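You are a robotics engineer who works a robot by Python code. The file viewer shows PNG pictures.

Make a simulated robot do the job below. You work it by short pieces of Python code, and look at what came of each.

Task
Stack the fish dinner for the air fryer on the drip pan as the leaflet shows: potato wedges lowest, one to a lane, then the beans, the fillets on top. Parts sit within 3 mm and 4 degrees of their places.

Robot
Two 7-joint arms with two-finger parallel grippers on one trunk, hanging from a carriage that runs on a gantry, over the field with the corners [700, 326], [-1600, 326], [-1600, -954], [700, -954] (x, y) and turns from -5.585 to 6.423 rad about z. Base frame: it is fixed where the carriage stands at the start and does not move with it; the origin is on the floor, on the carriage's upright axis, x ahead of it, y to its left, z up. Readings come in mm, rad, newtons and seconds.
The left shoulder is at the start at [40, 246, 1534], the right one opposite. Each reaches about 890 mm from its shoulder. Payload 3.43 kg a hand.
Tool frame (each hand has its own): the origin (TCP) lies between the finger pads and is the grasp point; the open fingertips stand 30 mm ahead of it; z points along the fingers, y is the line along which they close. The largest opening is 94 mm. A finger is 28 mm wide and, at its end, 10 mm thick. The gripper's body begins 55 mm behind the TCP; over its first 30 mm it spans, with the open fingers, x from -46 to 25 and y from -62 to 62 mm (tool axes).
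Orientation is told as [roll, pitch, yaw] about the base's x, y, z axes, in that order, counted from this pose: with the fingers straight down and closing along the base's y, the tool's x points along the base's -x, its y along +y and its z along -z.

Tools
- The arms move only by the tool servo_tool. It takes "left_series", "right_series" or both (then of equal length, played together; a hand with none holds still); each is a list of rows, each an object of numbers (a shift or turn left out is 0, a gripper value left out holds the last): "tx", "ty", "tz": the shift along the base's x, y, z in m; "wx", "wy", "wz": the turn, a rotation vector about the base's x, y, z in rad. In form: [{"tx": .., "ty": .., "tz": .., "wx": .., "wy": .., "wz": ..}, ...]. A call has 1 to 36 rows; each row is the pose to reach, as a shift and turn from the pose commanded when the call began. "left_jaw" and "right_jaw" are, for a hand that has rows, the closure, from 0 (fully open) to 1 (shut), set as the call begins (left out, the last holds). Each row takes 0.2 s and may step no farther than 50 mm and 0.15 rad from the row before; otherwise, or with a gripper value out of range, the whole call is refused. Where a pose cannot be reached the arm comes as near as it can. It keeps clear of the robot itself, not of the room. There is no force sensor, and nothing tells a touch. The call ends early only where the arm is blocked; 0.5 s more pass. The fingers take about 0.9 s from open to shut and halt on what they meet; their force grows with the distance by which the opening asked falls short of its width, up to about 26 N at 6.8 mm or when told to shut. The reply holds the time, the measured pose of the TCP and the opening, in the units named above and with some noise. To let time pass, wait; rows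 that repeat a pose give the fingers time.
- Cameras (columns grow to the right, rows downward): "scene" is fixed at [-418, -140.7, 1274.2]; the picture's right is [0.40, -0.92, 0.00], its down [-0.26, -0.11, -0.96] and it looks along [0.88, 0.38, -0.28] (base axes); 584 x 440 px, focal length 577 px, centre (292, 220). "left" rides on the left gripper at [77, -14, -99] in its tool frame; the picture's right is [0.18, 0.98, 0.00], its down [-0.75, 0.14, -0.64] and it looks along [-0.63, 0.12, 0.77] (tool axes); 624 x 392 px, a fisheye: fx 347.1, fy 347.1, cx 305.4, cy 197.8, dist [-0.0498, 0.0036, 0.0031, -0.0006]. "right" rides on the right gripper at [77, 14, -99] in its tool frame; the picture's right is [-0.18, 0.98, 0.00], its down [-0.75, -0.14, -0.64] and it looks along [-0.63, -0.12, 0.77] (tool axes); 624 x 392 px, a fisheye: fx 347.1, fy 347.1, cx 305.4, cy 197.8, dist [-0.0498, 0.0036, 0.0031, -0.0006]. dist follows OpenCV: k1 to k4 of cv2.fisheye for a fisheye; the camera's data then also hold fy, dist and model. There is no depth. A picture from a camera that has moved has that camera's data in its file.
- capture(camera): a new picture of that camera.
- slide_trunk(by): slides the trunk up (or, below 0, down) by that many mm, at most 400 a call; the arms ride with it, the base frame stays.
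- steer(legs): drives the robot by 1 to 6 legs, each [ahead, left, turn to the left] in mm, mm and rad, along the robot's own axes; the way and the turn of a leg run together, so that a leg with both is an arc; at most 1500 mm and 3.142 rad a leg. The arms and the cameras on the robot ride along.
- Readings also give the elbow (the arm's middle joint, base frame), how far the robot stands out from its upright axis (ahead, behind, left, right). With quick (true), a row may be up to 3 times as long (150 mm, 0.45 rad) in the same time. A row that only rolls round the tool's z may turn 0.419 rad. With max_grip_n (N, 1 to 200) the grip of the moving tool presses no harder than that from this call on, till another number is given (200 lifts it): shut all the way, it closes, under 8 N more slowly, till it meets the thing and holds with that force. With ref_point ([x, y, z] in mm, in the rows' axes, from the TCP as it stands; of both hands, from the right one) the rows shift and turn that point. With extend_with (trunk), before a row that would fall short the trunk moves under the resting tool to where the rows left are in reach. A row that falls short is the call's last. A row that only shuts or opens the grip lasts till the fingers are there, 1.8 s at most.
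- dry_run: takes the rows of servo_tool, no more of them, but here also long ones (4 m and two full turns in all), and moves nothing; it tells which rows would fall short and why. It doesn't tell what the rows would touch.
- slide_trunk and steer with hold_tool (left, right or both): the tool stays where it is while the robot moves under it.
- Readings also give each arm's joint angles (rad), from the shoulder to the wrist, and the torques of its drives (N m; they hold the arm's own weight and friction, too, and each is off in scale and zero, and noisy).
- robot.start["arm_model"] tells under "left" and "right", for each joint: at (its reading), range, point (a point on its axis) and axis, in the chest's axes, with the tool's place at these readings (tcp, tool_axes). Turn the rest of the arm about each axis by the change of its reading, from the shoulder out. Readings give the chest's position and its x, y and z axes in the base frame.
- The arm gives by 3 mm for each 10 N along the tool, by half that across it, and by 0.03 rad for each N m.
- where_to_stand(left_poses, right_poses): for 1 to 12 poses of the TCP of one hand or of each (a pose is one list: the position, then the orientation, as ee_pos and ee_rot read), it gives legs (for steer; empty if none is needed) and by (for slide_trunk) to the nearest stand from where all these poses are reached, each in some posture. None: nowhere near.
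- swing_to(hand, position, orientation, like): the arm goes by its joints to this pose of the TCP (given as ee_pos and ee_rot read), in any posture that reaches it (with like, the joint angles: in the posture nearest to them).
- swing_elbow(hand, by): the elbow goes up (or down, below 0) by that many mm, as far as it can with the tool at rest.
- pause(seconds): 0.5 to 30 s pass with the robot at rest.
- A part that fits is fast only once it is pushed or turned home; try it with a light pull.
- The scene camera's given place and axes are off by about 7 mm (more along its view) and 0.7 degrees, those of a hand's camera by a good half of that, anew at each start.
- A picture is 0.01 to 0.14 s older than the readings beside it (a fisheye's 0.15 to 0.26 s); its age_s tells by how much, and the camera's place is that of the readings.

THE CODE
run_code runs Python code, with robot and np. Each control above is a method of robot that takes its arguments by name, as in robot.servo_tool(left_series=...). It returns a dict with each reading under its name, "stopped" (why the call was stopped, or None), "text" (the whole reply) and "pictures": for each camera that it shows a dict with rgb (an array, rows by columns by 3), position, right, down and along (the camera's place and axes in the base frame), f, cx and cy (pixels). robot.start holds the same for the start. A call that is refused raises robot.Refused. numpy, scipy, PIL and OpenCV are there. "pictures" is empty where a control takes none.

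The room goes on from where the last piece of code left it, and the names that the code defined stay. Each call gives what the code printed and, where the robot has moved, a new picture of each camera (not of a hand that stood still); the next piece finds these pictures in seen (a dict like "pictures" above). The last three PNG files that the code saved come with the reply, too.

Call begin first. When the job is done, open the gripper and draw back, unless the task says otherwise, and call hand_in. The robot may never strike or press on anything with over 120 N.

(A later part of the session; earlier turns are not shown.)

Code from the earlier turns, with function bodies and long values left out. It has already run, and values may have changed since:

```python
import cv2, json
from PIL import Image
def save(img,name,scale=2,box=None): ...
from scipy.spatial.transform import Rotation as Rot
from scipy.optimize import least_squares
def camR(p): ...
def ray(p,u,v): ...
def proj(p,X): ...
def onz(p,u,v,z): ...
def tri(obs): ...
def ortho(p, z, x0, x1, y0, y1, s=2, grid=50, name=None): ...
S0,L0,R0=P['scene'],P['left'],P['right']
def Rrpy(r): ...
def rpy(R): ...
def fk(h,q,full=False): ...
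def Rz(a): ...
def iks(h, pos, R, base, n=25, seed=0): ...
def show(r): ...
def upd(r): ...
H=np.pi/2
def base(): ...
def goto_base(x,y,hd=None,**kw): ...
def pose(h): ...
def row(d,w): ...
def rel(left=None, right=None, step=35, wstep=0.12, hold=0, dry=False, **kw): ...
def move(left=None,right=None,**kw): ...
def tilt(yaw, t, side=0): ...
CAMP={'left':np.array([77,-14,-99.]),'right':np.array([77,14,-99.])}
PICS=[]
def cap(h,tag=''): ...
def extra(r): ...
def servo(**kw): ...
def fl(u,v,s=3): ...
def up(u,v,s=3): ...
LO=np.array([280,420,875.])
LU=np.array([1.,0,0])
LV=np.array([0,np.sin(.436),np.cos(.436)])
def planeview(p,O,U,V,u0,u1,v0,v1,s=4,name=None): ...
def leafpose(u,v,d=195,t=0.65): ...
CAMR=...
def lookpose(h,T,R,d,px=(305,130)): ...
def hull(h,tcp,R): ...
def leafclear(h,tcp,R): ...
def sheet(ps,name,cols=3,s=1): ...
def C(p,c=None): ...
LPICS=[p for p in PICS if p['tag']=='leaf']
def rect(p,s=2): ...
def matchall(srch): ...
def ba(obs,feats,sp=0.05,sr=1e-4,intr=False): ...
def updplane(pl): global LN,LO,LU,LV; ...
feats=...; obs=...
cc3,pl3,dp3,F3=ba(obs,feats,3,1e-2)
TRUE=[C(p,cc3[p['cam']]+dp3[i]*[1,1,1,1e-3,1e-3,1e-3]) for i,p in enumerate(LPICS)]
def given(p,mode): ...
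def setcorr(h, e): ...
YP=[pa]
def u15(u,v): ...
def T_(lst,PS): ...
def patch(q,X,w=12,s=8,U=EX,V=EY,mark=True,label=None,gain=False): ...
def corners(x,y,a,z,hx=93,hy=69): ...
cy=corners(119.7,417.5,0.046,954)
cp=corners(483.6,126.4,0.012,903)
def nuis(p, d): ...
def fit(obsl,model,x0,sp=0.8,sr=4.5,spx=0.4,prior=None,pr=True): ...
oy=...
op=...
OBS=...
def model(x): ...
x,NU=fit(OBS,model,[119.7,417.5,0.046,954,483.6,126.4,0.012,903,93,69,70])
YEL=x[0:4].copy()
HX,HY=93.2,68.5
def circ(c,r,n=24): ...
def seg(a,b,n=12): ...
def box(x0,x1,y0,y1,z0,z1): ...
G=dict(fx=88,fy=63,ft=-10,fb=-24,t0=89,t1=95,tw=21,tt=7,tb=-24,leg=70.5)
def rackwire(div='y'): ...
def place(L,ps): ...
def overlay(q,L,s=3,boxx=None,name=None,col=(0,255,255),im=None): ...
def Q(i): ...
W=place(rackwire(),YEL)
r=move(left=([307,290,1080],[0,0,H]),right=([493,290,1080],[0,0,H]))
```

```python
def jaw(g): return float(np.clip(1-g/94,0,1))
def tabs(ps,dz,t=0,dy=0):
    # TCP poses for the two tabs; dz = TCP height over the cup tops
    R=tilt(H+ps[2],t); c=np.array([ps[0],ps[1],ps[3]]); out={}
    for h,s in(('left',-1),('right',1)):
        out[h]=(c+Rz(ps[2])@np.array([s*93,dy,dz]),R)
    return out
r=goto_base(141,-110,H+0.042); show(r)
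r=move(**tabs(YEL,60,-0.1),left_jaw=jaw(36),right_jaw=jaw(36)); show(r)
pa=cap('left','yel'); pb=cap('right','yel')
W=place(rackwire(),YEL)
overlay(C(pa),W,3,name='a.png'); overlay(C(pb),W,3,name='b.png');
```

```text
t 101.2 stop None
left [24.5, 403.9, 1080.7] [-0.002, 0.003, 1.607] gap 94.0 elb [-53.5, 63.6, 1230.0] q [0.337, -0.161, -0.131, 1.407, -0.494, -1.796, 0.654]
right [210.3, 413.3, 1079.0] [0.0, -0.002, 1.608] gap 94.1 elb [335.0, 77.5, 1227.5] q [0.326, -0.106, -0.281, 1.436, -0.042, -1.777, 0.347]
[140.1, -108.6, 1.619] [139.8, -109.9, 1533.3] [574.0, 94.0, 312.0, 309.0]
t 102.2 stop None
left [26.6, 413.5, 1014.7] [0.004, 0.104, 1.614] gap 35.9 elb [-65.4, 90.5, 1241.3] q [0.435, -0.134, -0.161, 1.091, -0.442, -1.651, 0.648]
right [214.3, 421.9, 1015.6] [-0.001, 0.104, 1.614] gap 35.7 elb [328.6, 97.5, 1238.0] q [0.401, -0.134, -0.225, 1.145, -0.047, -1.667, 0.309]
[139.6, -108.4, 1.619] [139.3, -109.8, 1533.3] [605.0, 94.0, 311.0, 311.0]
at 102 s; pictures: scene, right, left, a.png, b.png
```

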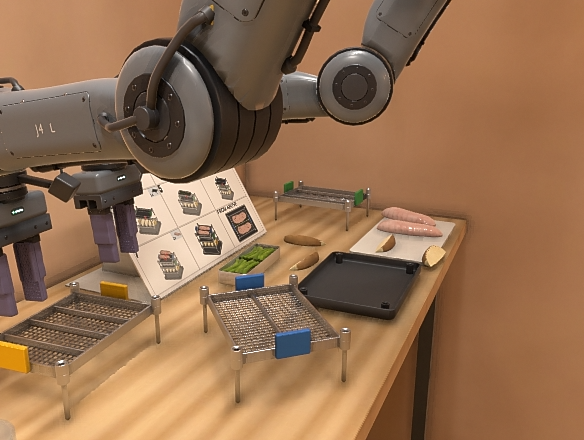

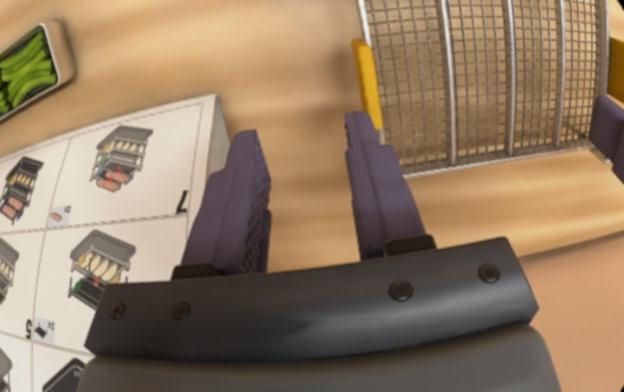

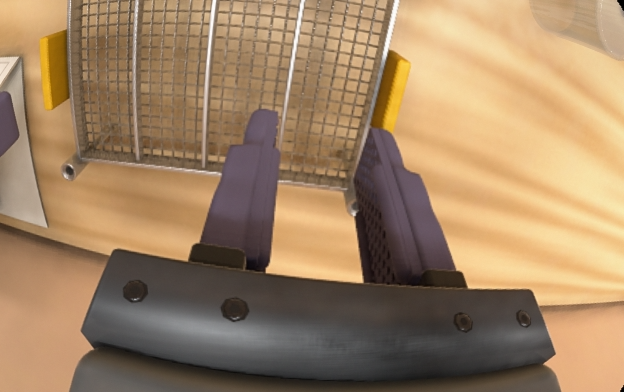

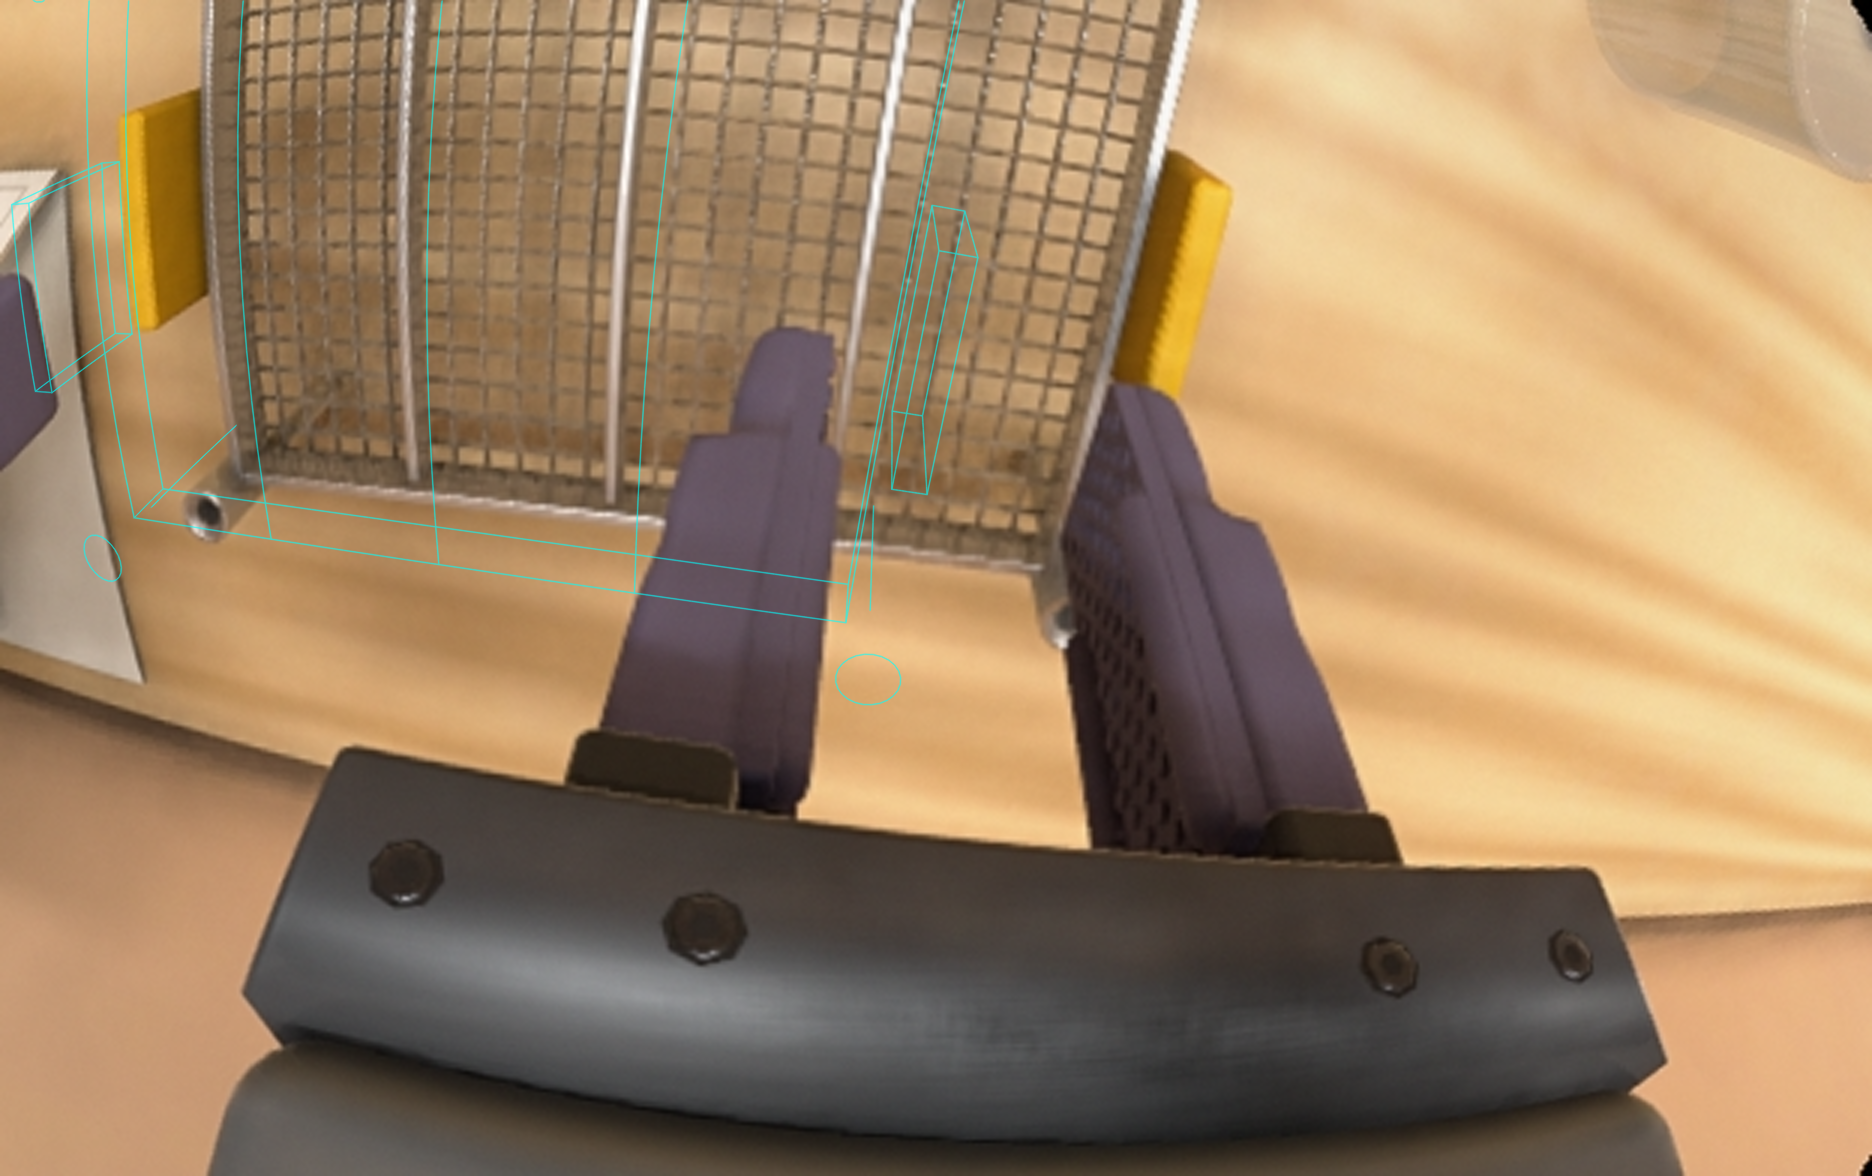

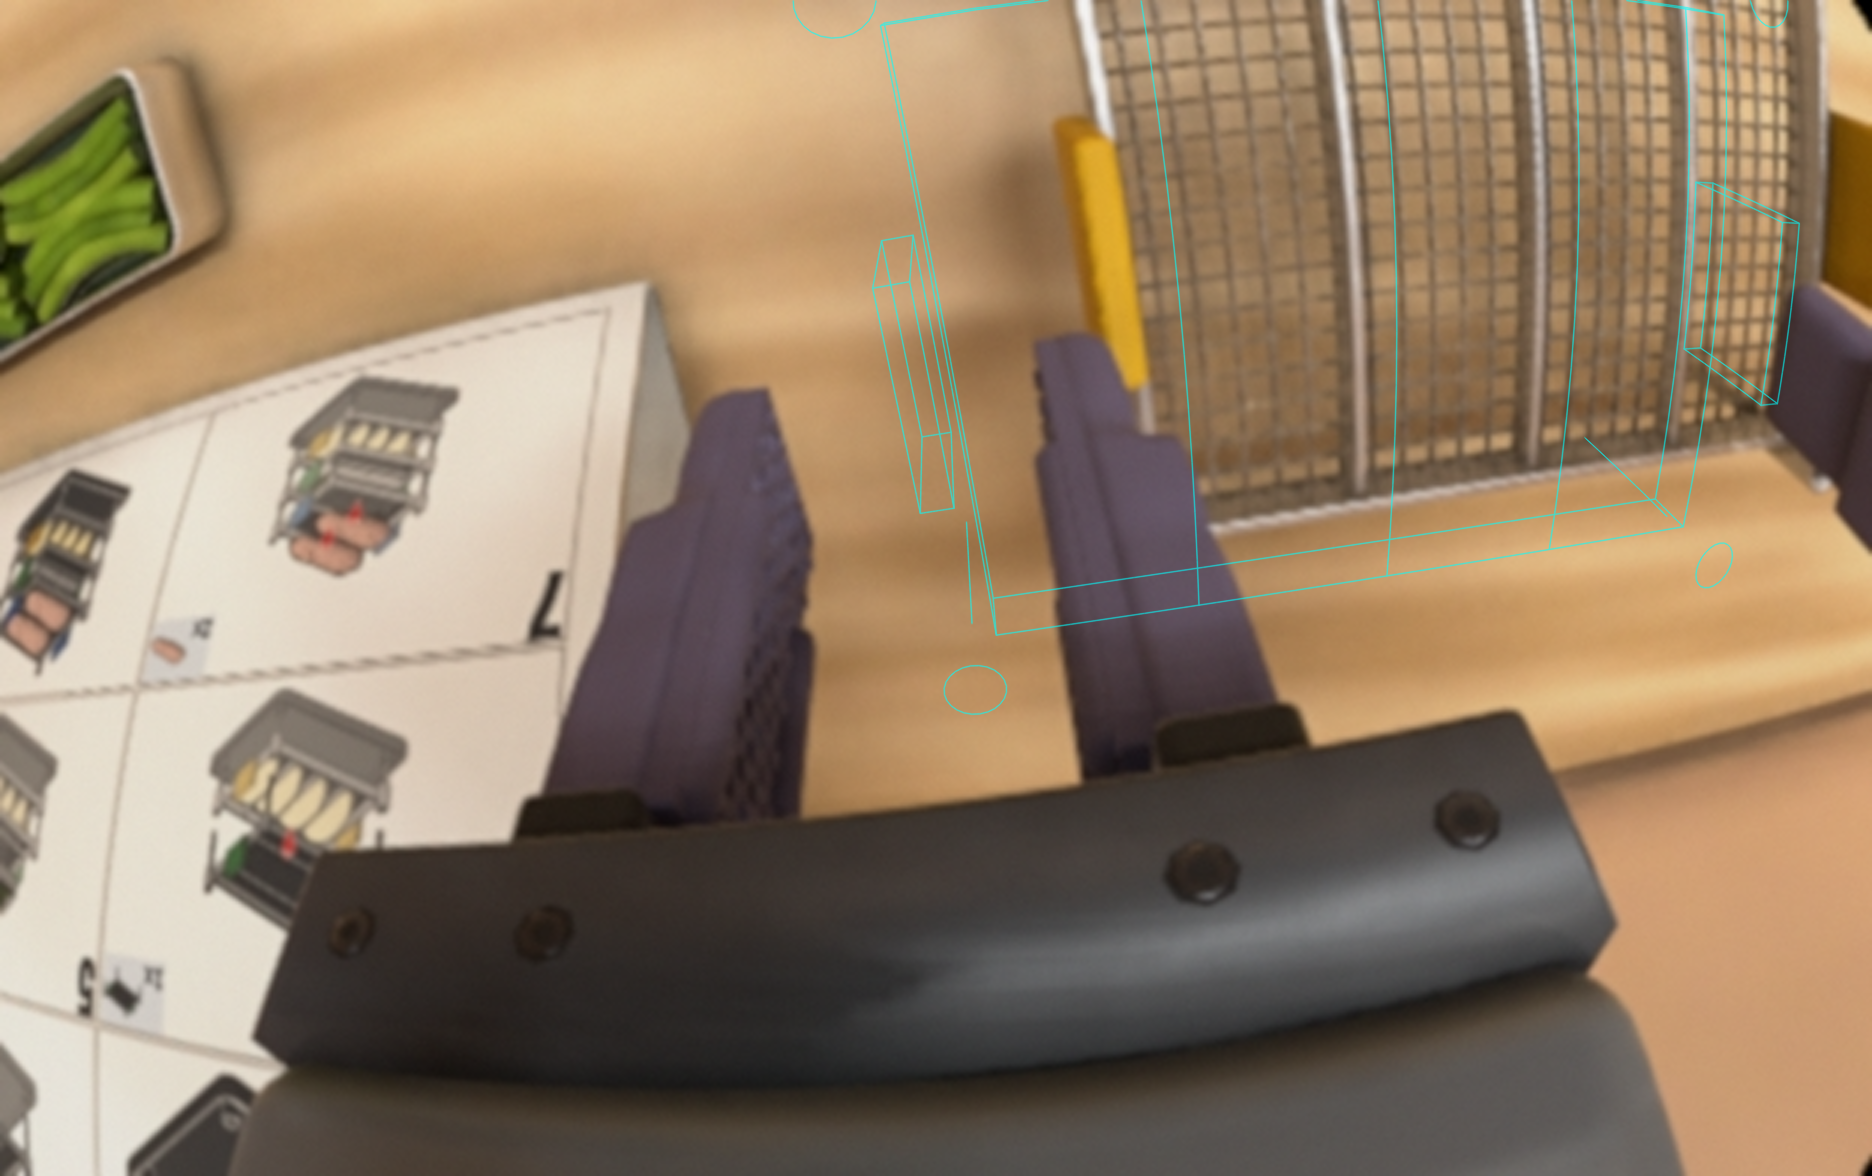

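```python
ps=cap('scene')
a=S0['rgb'].astype(float); b=ps['rgb'].astype(float)
b2=b*a[380:,200:330].mean((0,1))/b[380:,200:330].mean((0,1))
d=np.clip(np.abs(a-b2)*4,0,255).astype(np.uint8)
save(d,'a.png',2.5); save(ps,'b.png',2.5)
print(r['text'])
```

```text
time: 102.2
left_ee_pos: [26.6, 413.5, 1014.7]
left_ee_rot: [0.004, 0.104, 1.614]
left_finger_gap: 35.9
left_joint angles: [0.435, -0.134, -0.161, 1.091, -0.442, -1.651, 0.648]
left_joint torques: [20.41, -5.73, -0.89, 5.64, 0.05, -0.08, 0.03]
left_elbow: [-65.4, 90.5, 1241.3]
right_ee_pos: [214.3, 421.9, 1015.6]
right_ee_rot: [-0.001, 0.104, 1.614]
right_finger_gap: 35.7
right_joint angles: [0.401, -0.134, -0.225, 1.145, -0.047, -1.667, 0.309]
right_joint torques: [12.77, -2.86, 0.27, 10.51, -0.01, -0.25, -0.02]
right_elbow: [328.6, 97.5, 1238.0]
left joints allow a turn about the tool's z of: [5.76, -3.491]
right joints allow a turn about the tool's z of: [2.793, -4.887]
trunk travel left (down, up): [-767.0, 14.0]
robot x, y, heading: [139.6, -108.4, 1.619]
stands out: [605.0, 94.0, 311.0, 311.0]
chest position: [139.3, -109.8, 1533.3]
chest axes: [[-0.043, 0.9991, 0.0], [-0.9991, -0.043, 0.0], [0.0, 0.0, 1.0]]
at 102 s; pictures: a.png, b.png
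```

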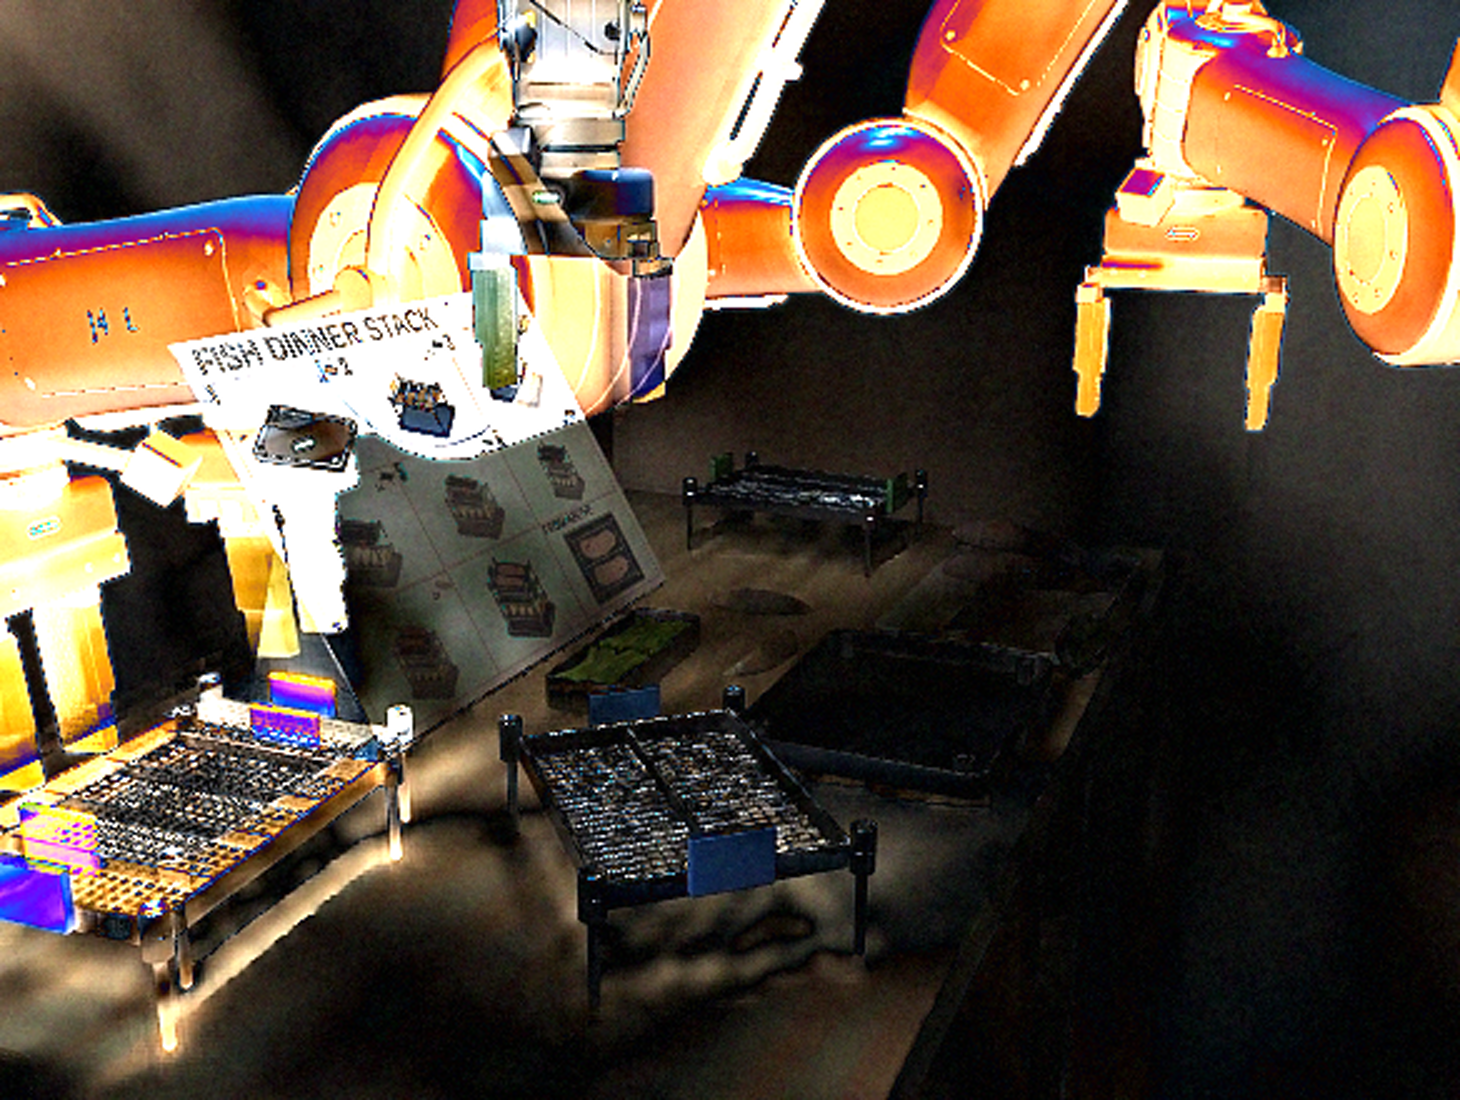

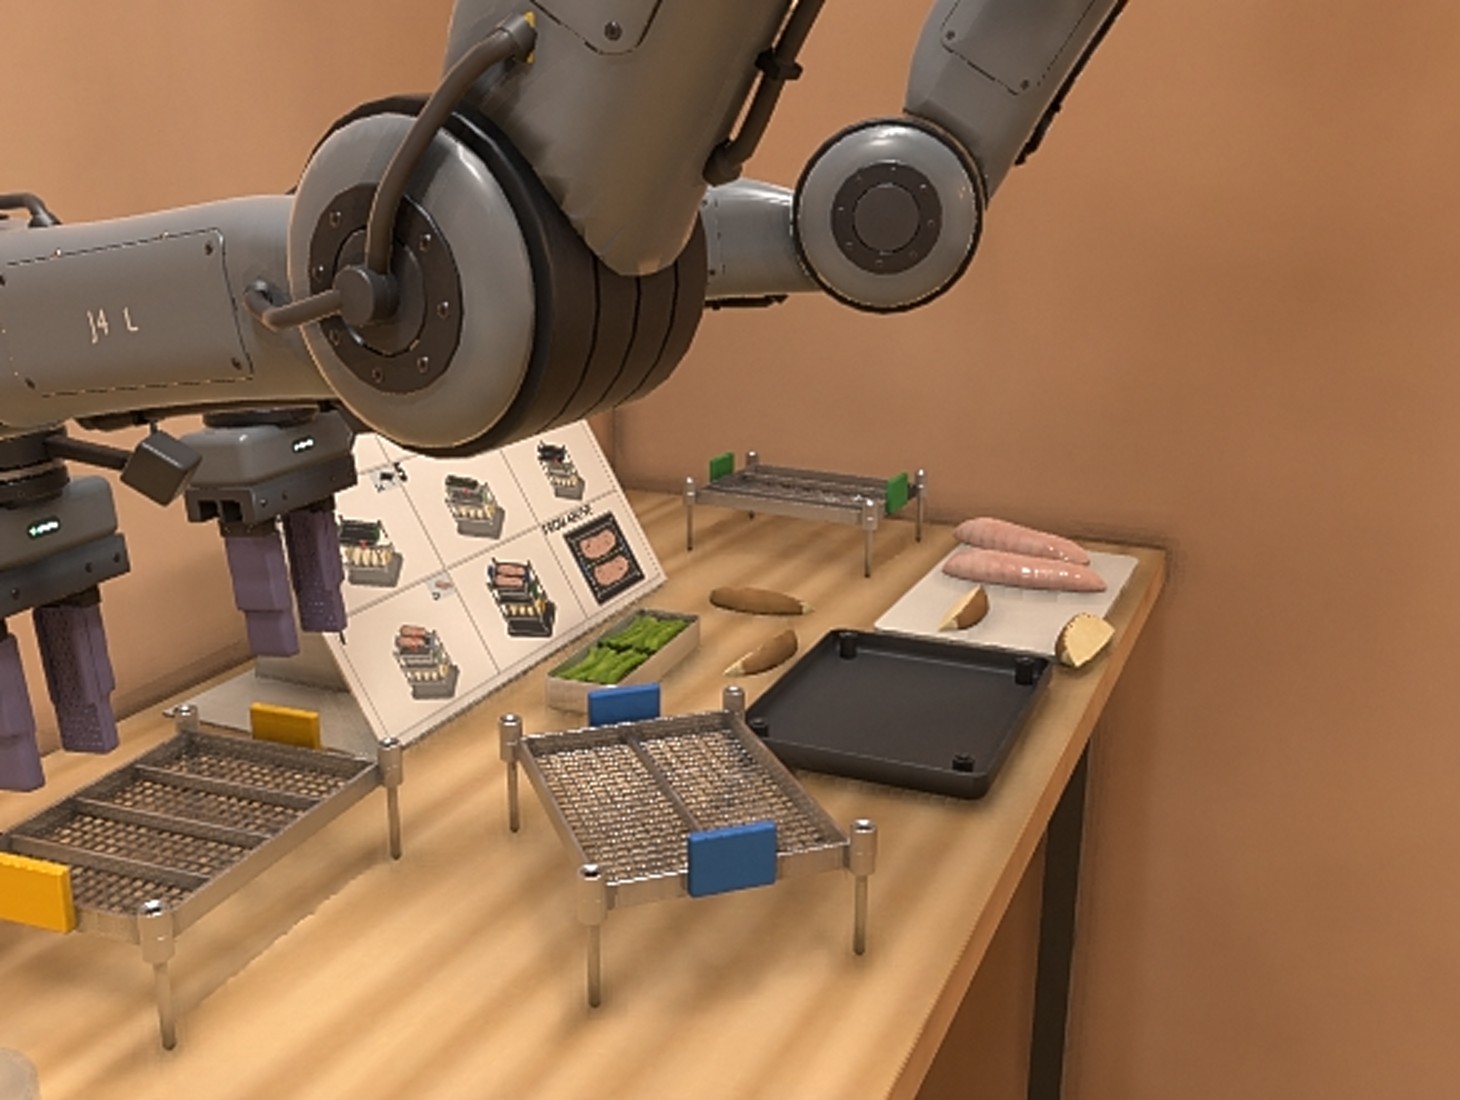

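```python
def rackpts(ps):
    M={}
    if len(ps)==4: R=Rz(ps[2]); t=np.array([ps[0],ps[1],ps[3]])
    else: t,R=ps
    for n,(sx,sy) in dict(NR=(1,-1),NL=(-1,-1),FR=(1,1),FL=(-1,1)).items():
        M['c'+n]=[sx*HX,sy*HY,0]; M['l'+n]=[sx*HX,sy*HY,-69]
        M['to'+n]=[sx*G['t1'],sy*G['tw'],G['tt']]; M['ti'+n]=[sx*G['t0'],sy*G['tw'],G['tt']]; M['tm'+n]=[sx*93,sy*G['tw'],G['tt']]
        M['f'+n]=[sx*88.7,sy*63.7,-10]
    return {k:R@np.array(v)+t for k,v in M.items()}
o=[(pa['id'],'cFR',up(205,516)),(pa['id'],'cFL',up(1066,626),1.5),(pa['id'],'toNR',up(120,115),1),(pa['id'],'tiFR',up(156,330),1),(pa['id'],'toNL',up(1232,187),1),(pb['id'],'tmNR',up(1095,138),1),(pb['id'],'tmFR',up(1135,388),1)]
x,nu=fit(o,lambda x:rackpts([*x,955.3]),[82,398,0.04]); YEL=np.r_[x,955.3]
r=move(**tabs(YEL,55,-0.1)); show(r)
pa=cap('left','yel'); pb=cap('right','yel')
W=place(rackwire(),YEL)
overlay(C(pa),W,3,(0,0,624,290),name='a.png'); overlay(C(pb),W,3,(0,0,624,290),name='b.png');
```

```text
x [84.9282, 396.996, 0.0602] 
sd [0.66  0.664 0.004] rms 1.02214647935857 max 2.1238265228503983
t 103.2 stop None
left [-7.4, 392.1, 1010.9] [-0.004, 0.098, 1.63] gap 35.9 elb [-72.6, 64.0, 1228.0] q [0.339, -0.108, -0.089, 1.227, -0.475, -1.684, 0.616]
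right [175.6, 401.8, 1009.3] [0.001, 0.099, 1.629] gap 35.7 elb [314.3, 82.2, 1234.2] q [0.368, -0.161, -0.304, 1.161, -0.026, -1.651, 0.353]
[139.6, -108.4, 1.619] [139.4, -109.7, 1533.3] [584.0, 94.0, 309.0, 312.0]
at 103 s; pictures: scene, right, left, a.png, b.png
```

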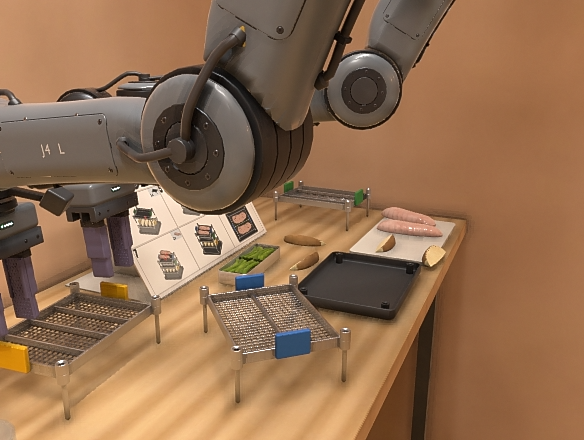

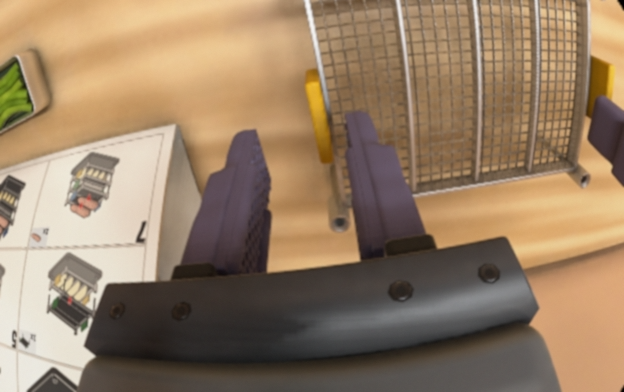

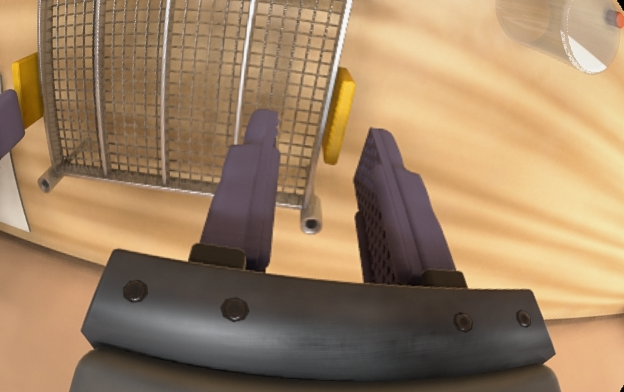

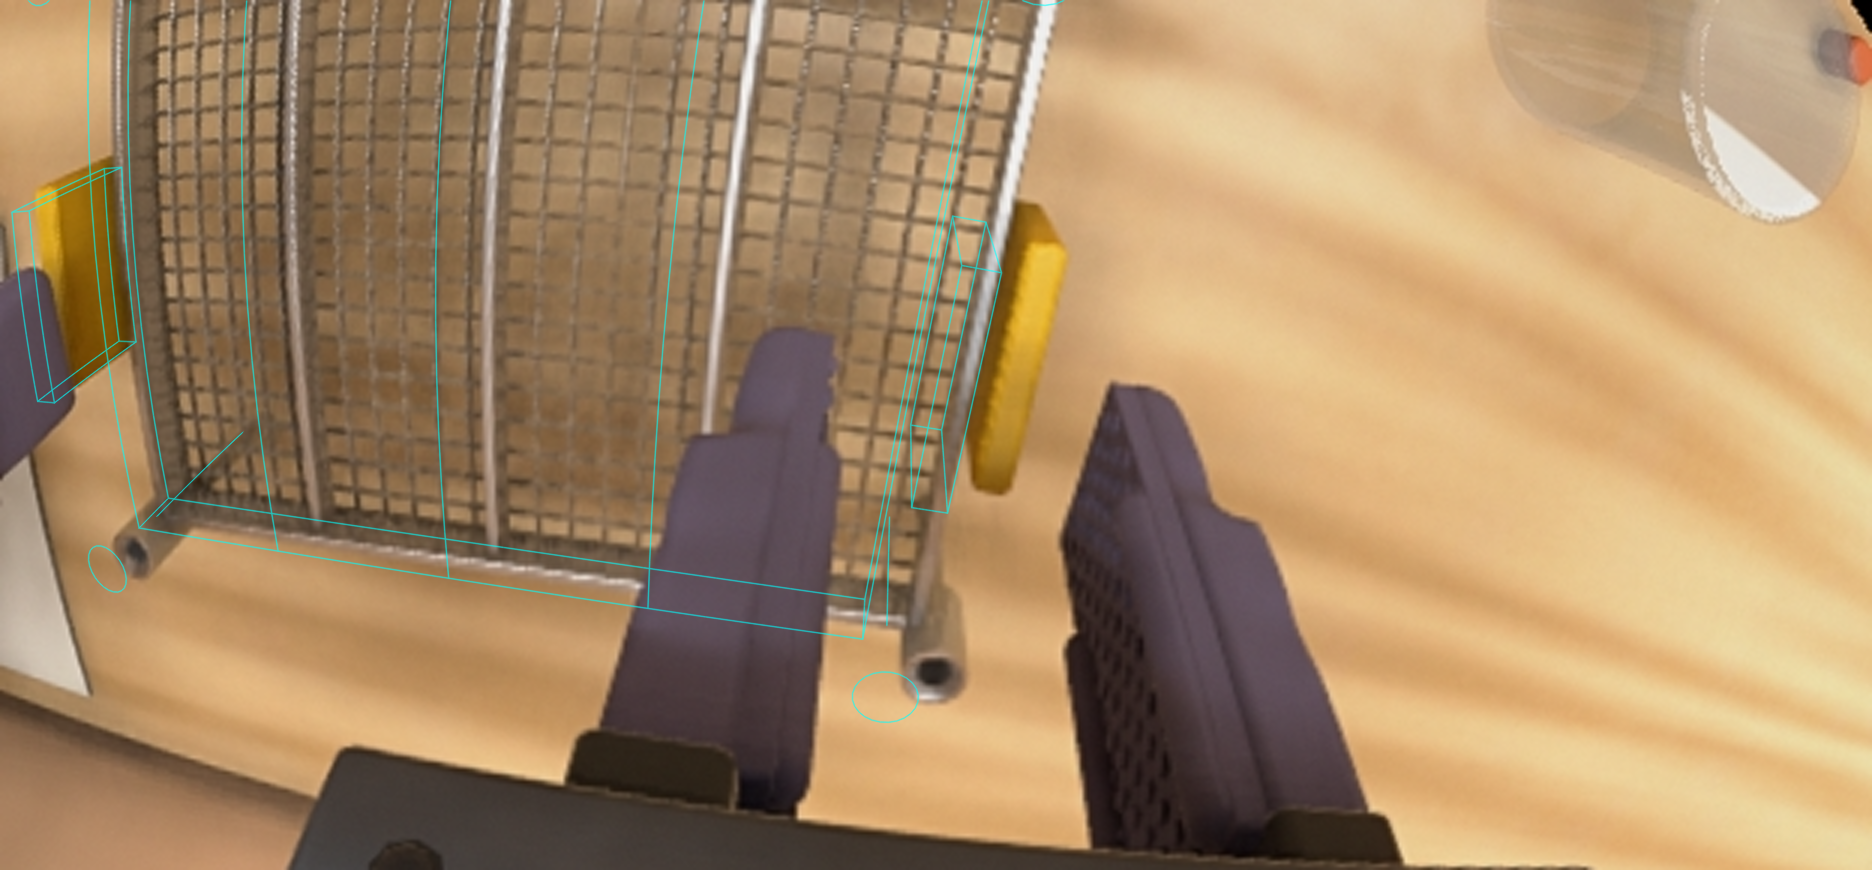

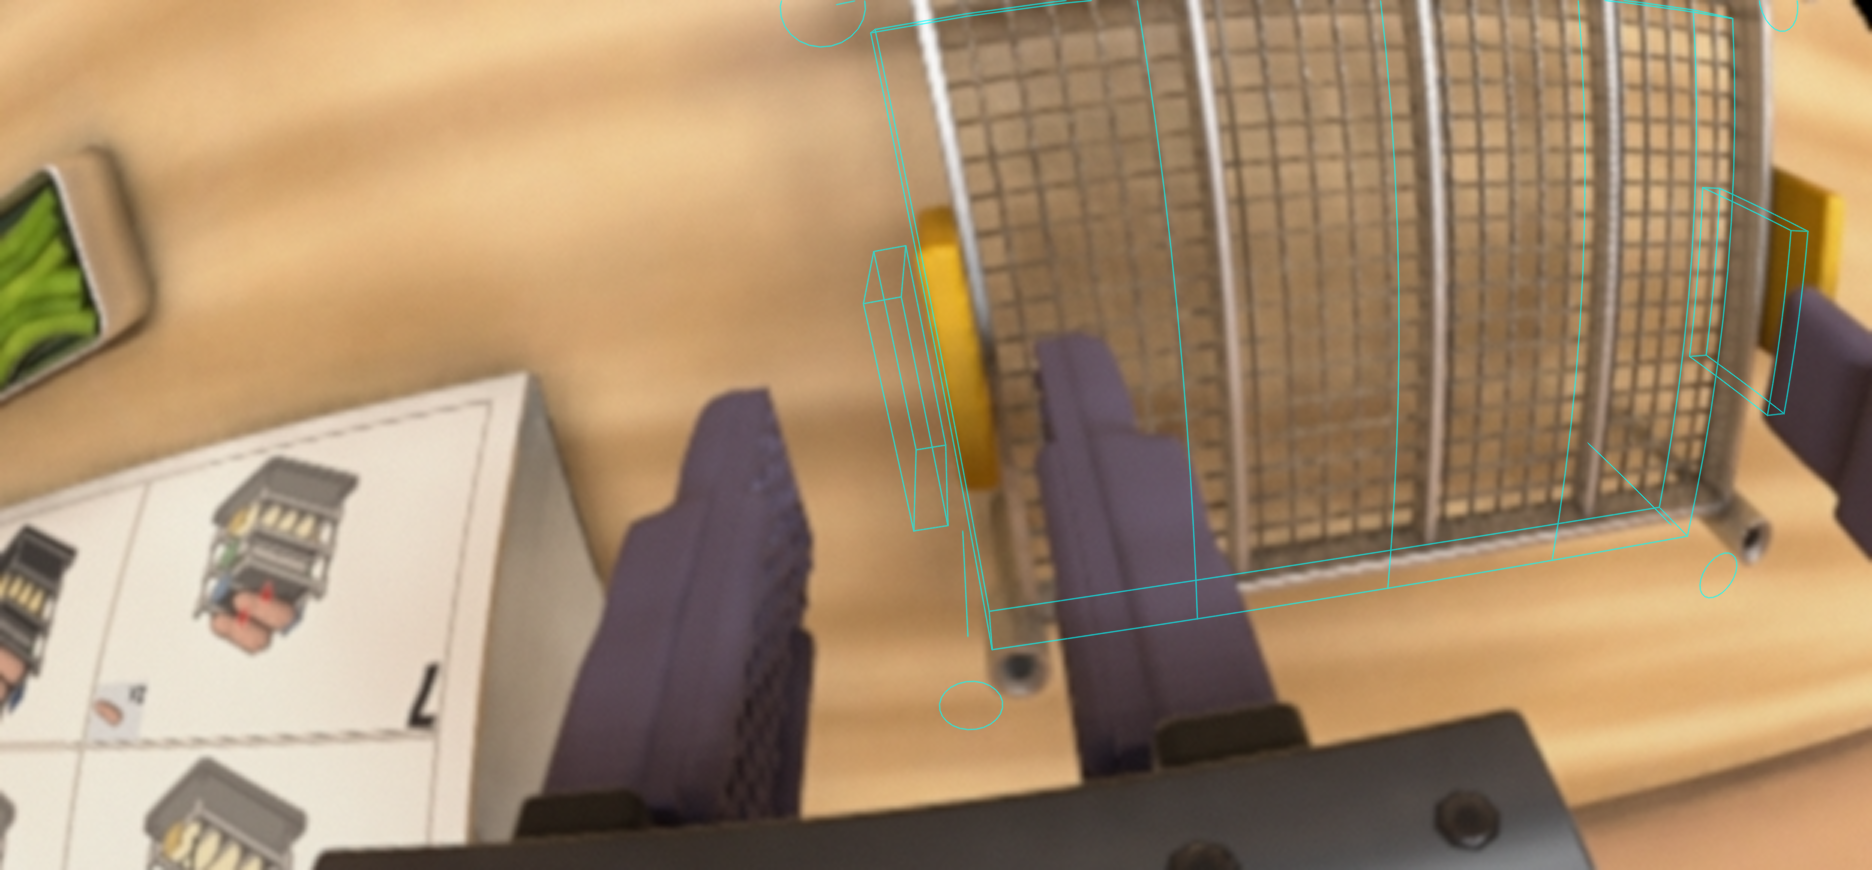

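```python
upd(robot.pause(seconds=2))
pa2=cap('left','yel'); pb2=cap('right','yel')
def shift(a,b,box):
    g=lambda p:cv2.cvtColor(p['rgb'][box[1]:box[3],box[0]:box[2]],cv2.COLOR_RGB2GRAY).astype(np.float32)
    return np.array(cv2.phaseCorrelate(g(a),g(b))[0])
print(shift(pa,pa2,(40,10,220,200)),shift(pb,pb2,(420,10,600,200)))
o=[(pa['id'],'cFR',up(132,555)),(pa['id'],'cFL',up(933,677)),(pa['id'],'toNR',up(37,189),1),(pa['id'],'tmNL',up(1048,243),1),(pa['id'],'tmFL',up(989,492),1),(pb['id'],'tmNR',up(940,246),1),(pb['id'],'tmFR',up(984,488),1),(pb['id'],'cFR',up(1020,672)),(pb['id'],'cFL',up(1753,542)),(pb['id'],'toNL',up(1843,197),1)]
x,nu=fit(o,lambda x:rackpts(x),[82,398,0.04,955.3]); print(nu); YEL=x
```

```text
[-1.14   1.081] [-1.954  1.175]
x [75.6682, 390.8168, 0.0632, 954.3547] 
sd [0.619 0.641 0.003 0.724] rms 0.8584502063919955 max 1.728863604227854
{37: array([-0.736, -0.95 ,  0.506,  2.689,  1.479, -1.267]), 38: array([ 0.736,  0.95 , -0.506,  2.885, -2.273, -4.008])}
at 105 s; pictures: scene
```

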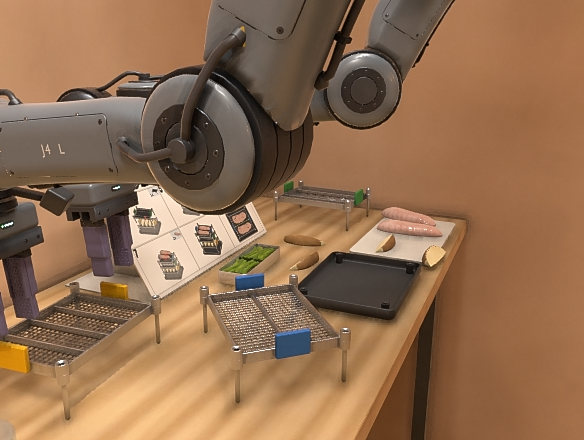

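```python
print('leaflet',shift(pb,pb2,(20,150,170,260)))
upd(robot.pause(seconds=1)); pa3=cap('left','yel'); pb3=cap('right','yel')
print(shift(pa2,pa3,(40,10,220,200)),shift(pb2,pb3,(420,10,600,200)),shift(pb2,pb3,(20,150,170,260)))
print(pb['position'],pb2['position'],pb['tcp'],pb2['tcp'],pb['age_s'])
```

```text
leaflet [-0.777  1.293]
[-0.006 -0.004] [0.011 0.008] [0.006 0.011]
[ 165.7  333.3 1117.8] [ 166.   333.6 1118. ] [ 175.6  401.8 1009.3] [ 175.8  402.  1009.5] 0.216
at 106 s; pictures: scene
```

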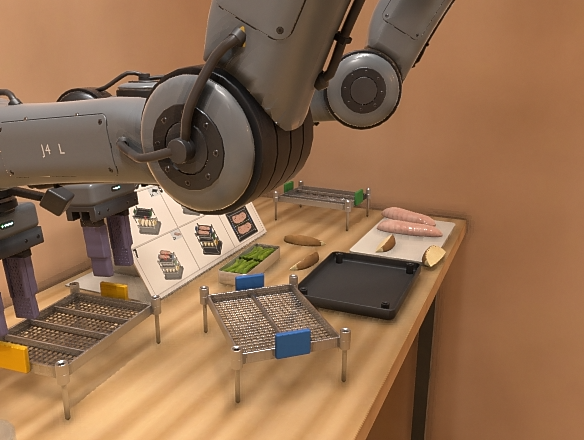

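```python
def settle(t=0.8): return upd(robot.pause(seconds=t))
def look(*hs,tag=''):
    settle(); o=[cap(h,tag) for h in hs]; return o if len(o)>1 else o[0]
r=rel(left=([0,-60,75],[0,0,0]),right=([0,-60,75],[0,0,0]),left_jaw=0,right_jaw=0)
r=goto_base(400,-230,H)
r=move(left=([160,230,1080],tilt(H,0.1)))
T=LO+LU*212+LV*125
VIEWS=[(0,0.5,0,260),(0.6,0.4,0,280),(0.4,0.8,0.4,280),(-0.1,0.9,0,280),(-0.5,0.5,-0.1,280),(-0.3,0.3,0.5,270),(0.1,0.1,0,280),(0.3,0.4,-0.5,270),(0,0.4,0,380),(0.2,0.0,0,330),(-0.2,0.05,0,300)]
for y,t,s,d in VIEWS:
    tcp,R=lookpose('right',T,tilt(H-y,t,-s),d); c=leafclear('right',tcp,R)
    if c[0]<45: print('skip',c); continue
    r=move(right=(tcp,R)); p=look('right',tag='leaf2'); print(p['id'],r['right_ee_pos'],r['right_elbow'],np.round(c))
```

```text
43 [482.3, 368.7, 1081.9] [651.1, -42.5, 1226.6] [ 101. 1047.]
44 [420.2, 386.8, 1102.4] [581.7, 30.3, 1281.8] [  73. 1069.]
45 [405.1, 355.0, 1042.3] [554.1, 36.6, 1297.0] [ 73. 992.]
46 [495.6, 320.0, 1036.7] [785.9, -31.5, 1266.8] [ 117. 1002.]
47 [548.9, 365.2, 1092.4] [795.3, 22.1, 1311.8] [  86. 1053.]
48 [455.8, 366.4, 1086.9] [634.1, 79.8, 1328.7] [ 106. 1031.]
49 [475.6, 404.4, 1128.8] [615.4, 106.0, 1365.4] [  96. 1098.]
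50 [501.7, 362.8, 1088.0] [727.5, -35.7, 1242.0] [ 110. 1031.]
51 [472.0, 284.4, 1166.5] [634.4, -76.5, 1212.9] [ 216. 1132.]
52 [462.4, 396.8, 1178.3] [569.2, 59.2, 1316.3] [ 123. 1149.]
53 [495.5, 397.5, 1151.2] [586.1, 47.4, 1301.4] [ 107. 1119.]
at 139 s; pictures: scene, right, left
```

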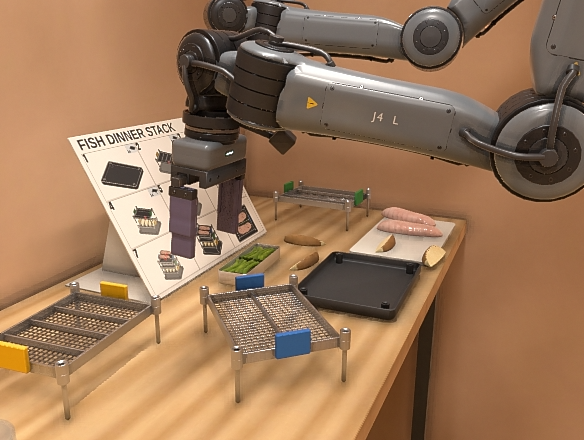

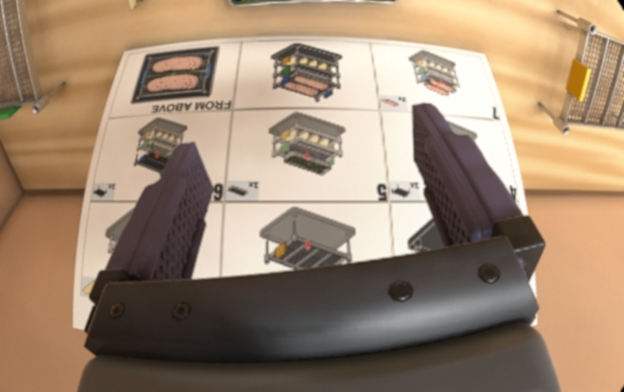

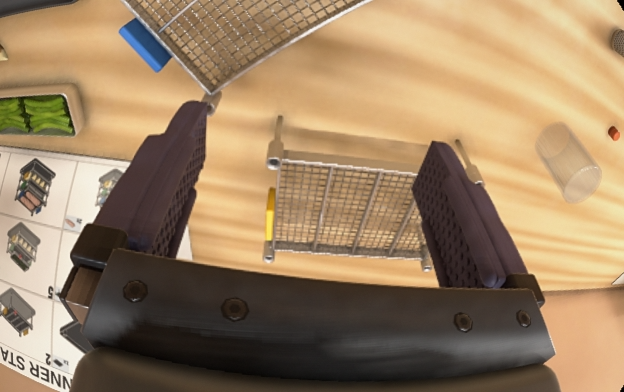

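```python
r=upd(robot.swing_to(hand='right',position=[620,200,1080],orientation=[0,0,H],like=[0.2,-0.1,-0.1,1.6,-0.3,-1.8,0.35])); extra(r); show(r)
r=goto_base(590,-230,H)
for y,t,s,d in VIEWS:
    tcp,R=lookpose('left',T,tilt(H+y,t,s),d); c=leafclear('left',tcp,R)
    if c[0]<45: print('skip',c); continue
    r=move(left=(tcp,R)); p=look('left',tag='leaf2'); print(p['id'],r['left_ee_pos'],r['left_elbow'],np.round(c))
LPICS=[p for p in PICS if p['tag']=='leaf2']
obs,feats=matchall(8); print(len(obs),len(feats))
cc3,pl3,dp3,F3=ba(obs,feats,3,1e-2)
TRUE=[C(p,cc3[p['cam']]+dp3[i]*[1,1,1,1e-3,1e-3,1e-3]) for i,p in enumerate(LPICS)]
HE={}
for mode in('pic','ee'):
    def f(x,pr=False):
        out=[]; Rw=Rot.from_rotvec(x[15:18]).as_matrix(); c0=np.array([490,400,1050.])
        for p,q in zip(LPICS,TRUE):
            h=p['cam']; e=x[:6] if h=='left' else x[6:12]
            Rc=Rw@camR(q); pc=c0+(1+x[18])*Rw@(q['position']-c0)+x[12:15]
            Rt=Rc@(CAMR[h]@Rot.from_rotvec(e[3:]).as_matrix()).T; t=pc-Rt@(CAMP[h]+e[:3])
            t0,R0_=given(p,mode)
            d=np.r_[t-t0,1000*Rot.from_matrix(R0_.T@Rt).as_rotvec()]
            if pr: print(p['id'],h[0],d.round(1))
            out.append(d*[1,1,1,.5,.5,.5])
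        return np.ravel(out)
    s=least_squares(f,np.zeros(19),x_scale=[1,1,1,1e-3,1e-3,1e-3]*3+[1e-3]); print(mode,s.x.round(4).tolist(),f(s.x).reshape(-1,6).std(0)/[1,1,1,.5,.5,.5]); f(s.x,mode=='pic'); HE[mode]=s.x
```

```text
Traceback (most recent call last):
  File "code35", line 2, in <module>
    r=upd(robot.swing_to(hand='right',position=[620,200,1080],orientation=[0,0,H],like=[0.2,-0.1,-0.1,1.6,-0.3,-1.8,0.35])); extra(r); show(r)
          ~~~~~~~~~~~~~~^^^^^^^^^^^^^^^^^^^^^^^^^^^^^^^^^^^^^^^^^^^^^^^^^^^^^^^^^^^^^^^^^^^^^^^^^^^^^^^^^^^^^^^^^^^^^^^^^^
Refused: it found no way there; nothing moved
at 139 s; pictures: scene
```

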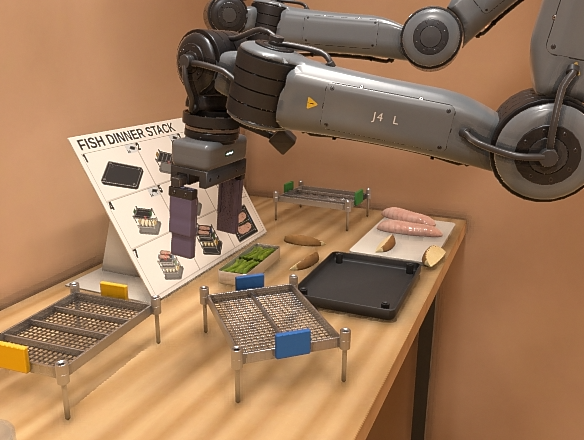

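```python
r=move(right=([610,230,1080],[0,0,H])); show(r)
r=goto_base(590,-230,H)
for y,t,s,d in VIEWS:
    tcp,R=lookpose('left',T,tilt(H+y,t,s),d); c=leafclear('left',tcp,R)
    if c[0]<45: print('skip',c); continue
    r=move(left=(tcp,R)); p=look('left',tag='leaf2'); print(p['id'],r['left_ee_pos'],r['left_elbow'],np.round(c))
LPICS=[p for p in PICS if p['tag']=='leaf2']
obs,feats=matchall(8); print(len(obs),len(feats))
cc3,pl3,dp3,F3=ba(obs,feats,3,1e-2)
TRUE=[C(p,cc3[p['cam']]+dp3[i]*[1,1,1,1e-3,1e-3,1e-3]) for i,p in enumerate(LPICS)]
HE={}
for mode in('pic','ee'):
    def f(x,pr=False):
        out=[]; Rw=Rot.from_rotvec(x[15:18]).as_matrix(); c0=np.array([490,400,1050.])
        for p,q in zip(LPICS,TRUE):
            h=p['cam']; e=x[:6] if h=='left' else x[6:12]
            Rc=Rw@camR(q); pc=c0+(1+x[18])*Rw@(q['position']-c0)+x[12:15]
            Rt=Rc@(CAMR[h]@Rot.from_rotvec(e[3:]).as_matrix()).T; t=pc-Rt@(CAMP[h]+e[:3])
            t0,R0_=given(p,mode)
            d=np.r_[t-t0,1000*Rot.from_matrix(R0_.T@Rt).as_rotvec()]
            if pr: print(p['id'],h[0],d.round(1))
            out.append(d*[1,1,1,.5,.5,.5])
        return np.ravel(out)
    s=least_squares(f,np.zeros(19),x_scale=[1,1,1,1e-3,1e-3,1e-3]*3+[1e-3]); print(mode,s.x.round(4).tolist(),f(s.x).reshape(-1,6).std(0)/[1,1,1,.5,.5,.5]); f(s.x,mode=='pic'); HE[mode]=s.x
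```

```text
t 140.6 stop None
left [160.5, 229.6, 1080.0] [-0.001, -0.096, 1.569] gap 93.8 elb [180.4, -139.4, 1198.5] q [0.061, -0.084, 0.131, 1.803, -0.394, -1.772, 0.251]
right [607.9, 230.2, 1080.8] [0.0, -0.007, 1.573] gap 93.7 elb [595.9, -116.3, 1207.2] q [0.133, -0.164, 0.155, 1.717, -0.644, -1.878, 0.483]
[403.3, -227.6, 1.573] [402.8, -229.1, 1532.8] [511.0, 94.0, 309.0, 312.0]
54 [500.9, 369.1, 1078.9] [322.7, -37.2, 1228.5] [ 101. 1047.]
55 [561.0, 387.6, 1103.7] [395.6, 30.0, 1283.2] [  72. 1070.]
56 [579.5, 351.9, 1042.3] [418.1, 41.2, 1297.2] [ 72. 992.]
57 [486.6, 321.3, 1036.0] [193.9, -11.1, 1286.8] [ 117. 1002.]
58 [435.9, 366.6, 1091.6] [176.5, 39.8, 1346.2] [  86. 1053.]
59 [526.1, 368.0, 1086.0] [360.3, 97.1, 1353.3] [ 106. 1031.]
60 [508.0, 402.8, 1130.9] [363.0, 119.1, 1401.7] [  96. 1098.]
61 [480.0, 362.6, 1087.1] [221.1, -16.7, 1268.2] [ 110. 1031.]
62 [512.2, 285.5, 1166.0] [237.3, 105.1, 1409.1] [ 216. 1132.]
63 [521.4, 396.3, 1179.7] [403.0, 138.7, 1491.1] [ 123. 1150.]
64 [489.8, 397.7, 1150.5] [343.4, 147.2, 1496.9] [ 107. 1119.]
1286 108
rms px 0.07131159843632084 sd [1.956 2.133 5.915 0.005 0.006 0.005 1.967 2.157 6.021 0.005 0.006 0.005]
pic [-3.5896, -4.0093, 5.3737, -0.0051, -0.0043, 0.0034, -0.2376, 0.0557, -0.2503, 0.0072, 0.0041, 0.0028, -0.0302, -0.0485, -0.1042, -0.0001, -0.0, -0.0, 0.0003] [0.73  0.654 0.581 0.932 1.153 0.865]
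43 r [-0.8  0.3  0.5 -1.3  0.9 -0.1]
44 r [-0.7  0.7 -1.2  1.   0.2 -0.6]
45 r [ 1.2 -1.9  0.7  0.2 -0.9 -1. ]
46 r [-1.3 -0.  -0.5  0.9  0.9  0.5]
47 r [ 0.4  0.4  0.6 -2.  -0.1  0.7]
48 r [ 0.3 -0.2  0.6  0.7  0.4  1.7]
49 r [ 0.4 -0.6  0.   0.8 -0.8 -0.6]
50 r [ 1.2  0.5 -0.6 -0.  -0.7 -1.1]
51 r [-1.8  0.8 -0.1 -0.5  1.2 -0.4]
52 r [ 0.3  0.6  0.1 -0.4 -2.5  0.5]
53 r [ 0.2 -0.6  0.1  0.3  1.4  0.5]
54 l [ 0.9  0.8 -0.2  1.1 -0.9  0.8]
55 l [ 0.4  0.3  0.7  0.6 -0.9  0.9]
56 l [-0.5 -0.1 -0.4 -1.2 -1.9 -0.6]
57 l [ 0.  -0.   0.1 -0.8 -0.4 -0.2]
58 l [ 0.3  0.2  0.5  0.6  0.5 -1.9]
59 l [ 0.1  0.1  0.3 -1.8  1.9 -0. ]
60 l [-0.3  0.6  0.5  0.1  1.7  0.2]
61 l [-0.4 -0.3 -0.7 -0.1  0.2  0.8]
62 l [ 0.3 -1.2 -0.5  1.1 -1.7  1.2]
63 l [ 0.3 -0.7 -1.1  1.1  0.9 -1.2]
64 l [-0.7  0.4  0.8 -0.7  0.5 -0. ]
ee [-1.632, -4.6519, 3.0285, -0.006, -0.003, 0.0026, 0.8186, 0.0434, -2.7818, 0.0077, 0.0027, 0.0022, 1.1218, -1.072, 0.018, 0.0002, 0.0004, -0.0007, 0.0094] [0.453 0.544 0.591 1.181 1.074 0.95 ]
at 170 s; pictures: scene, right, left
```

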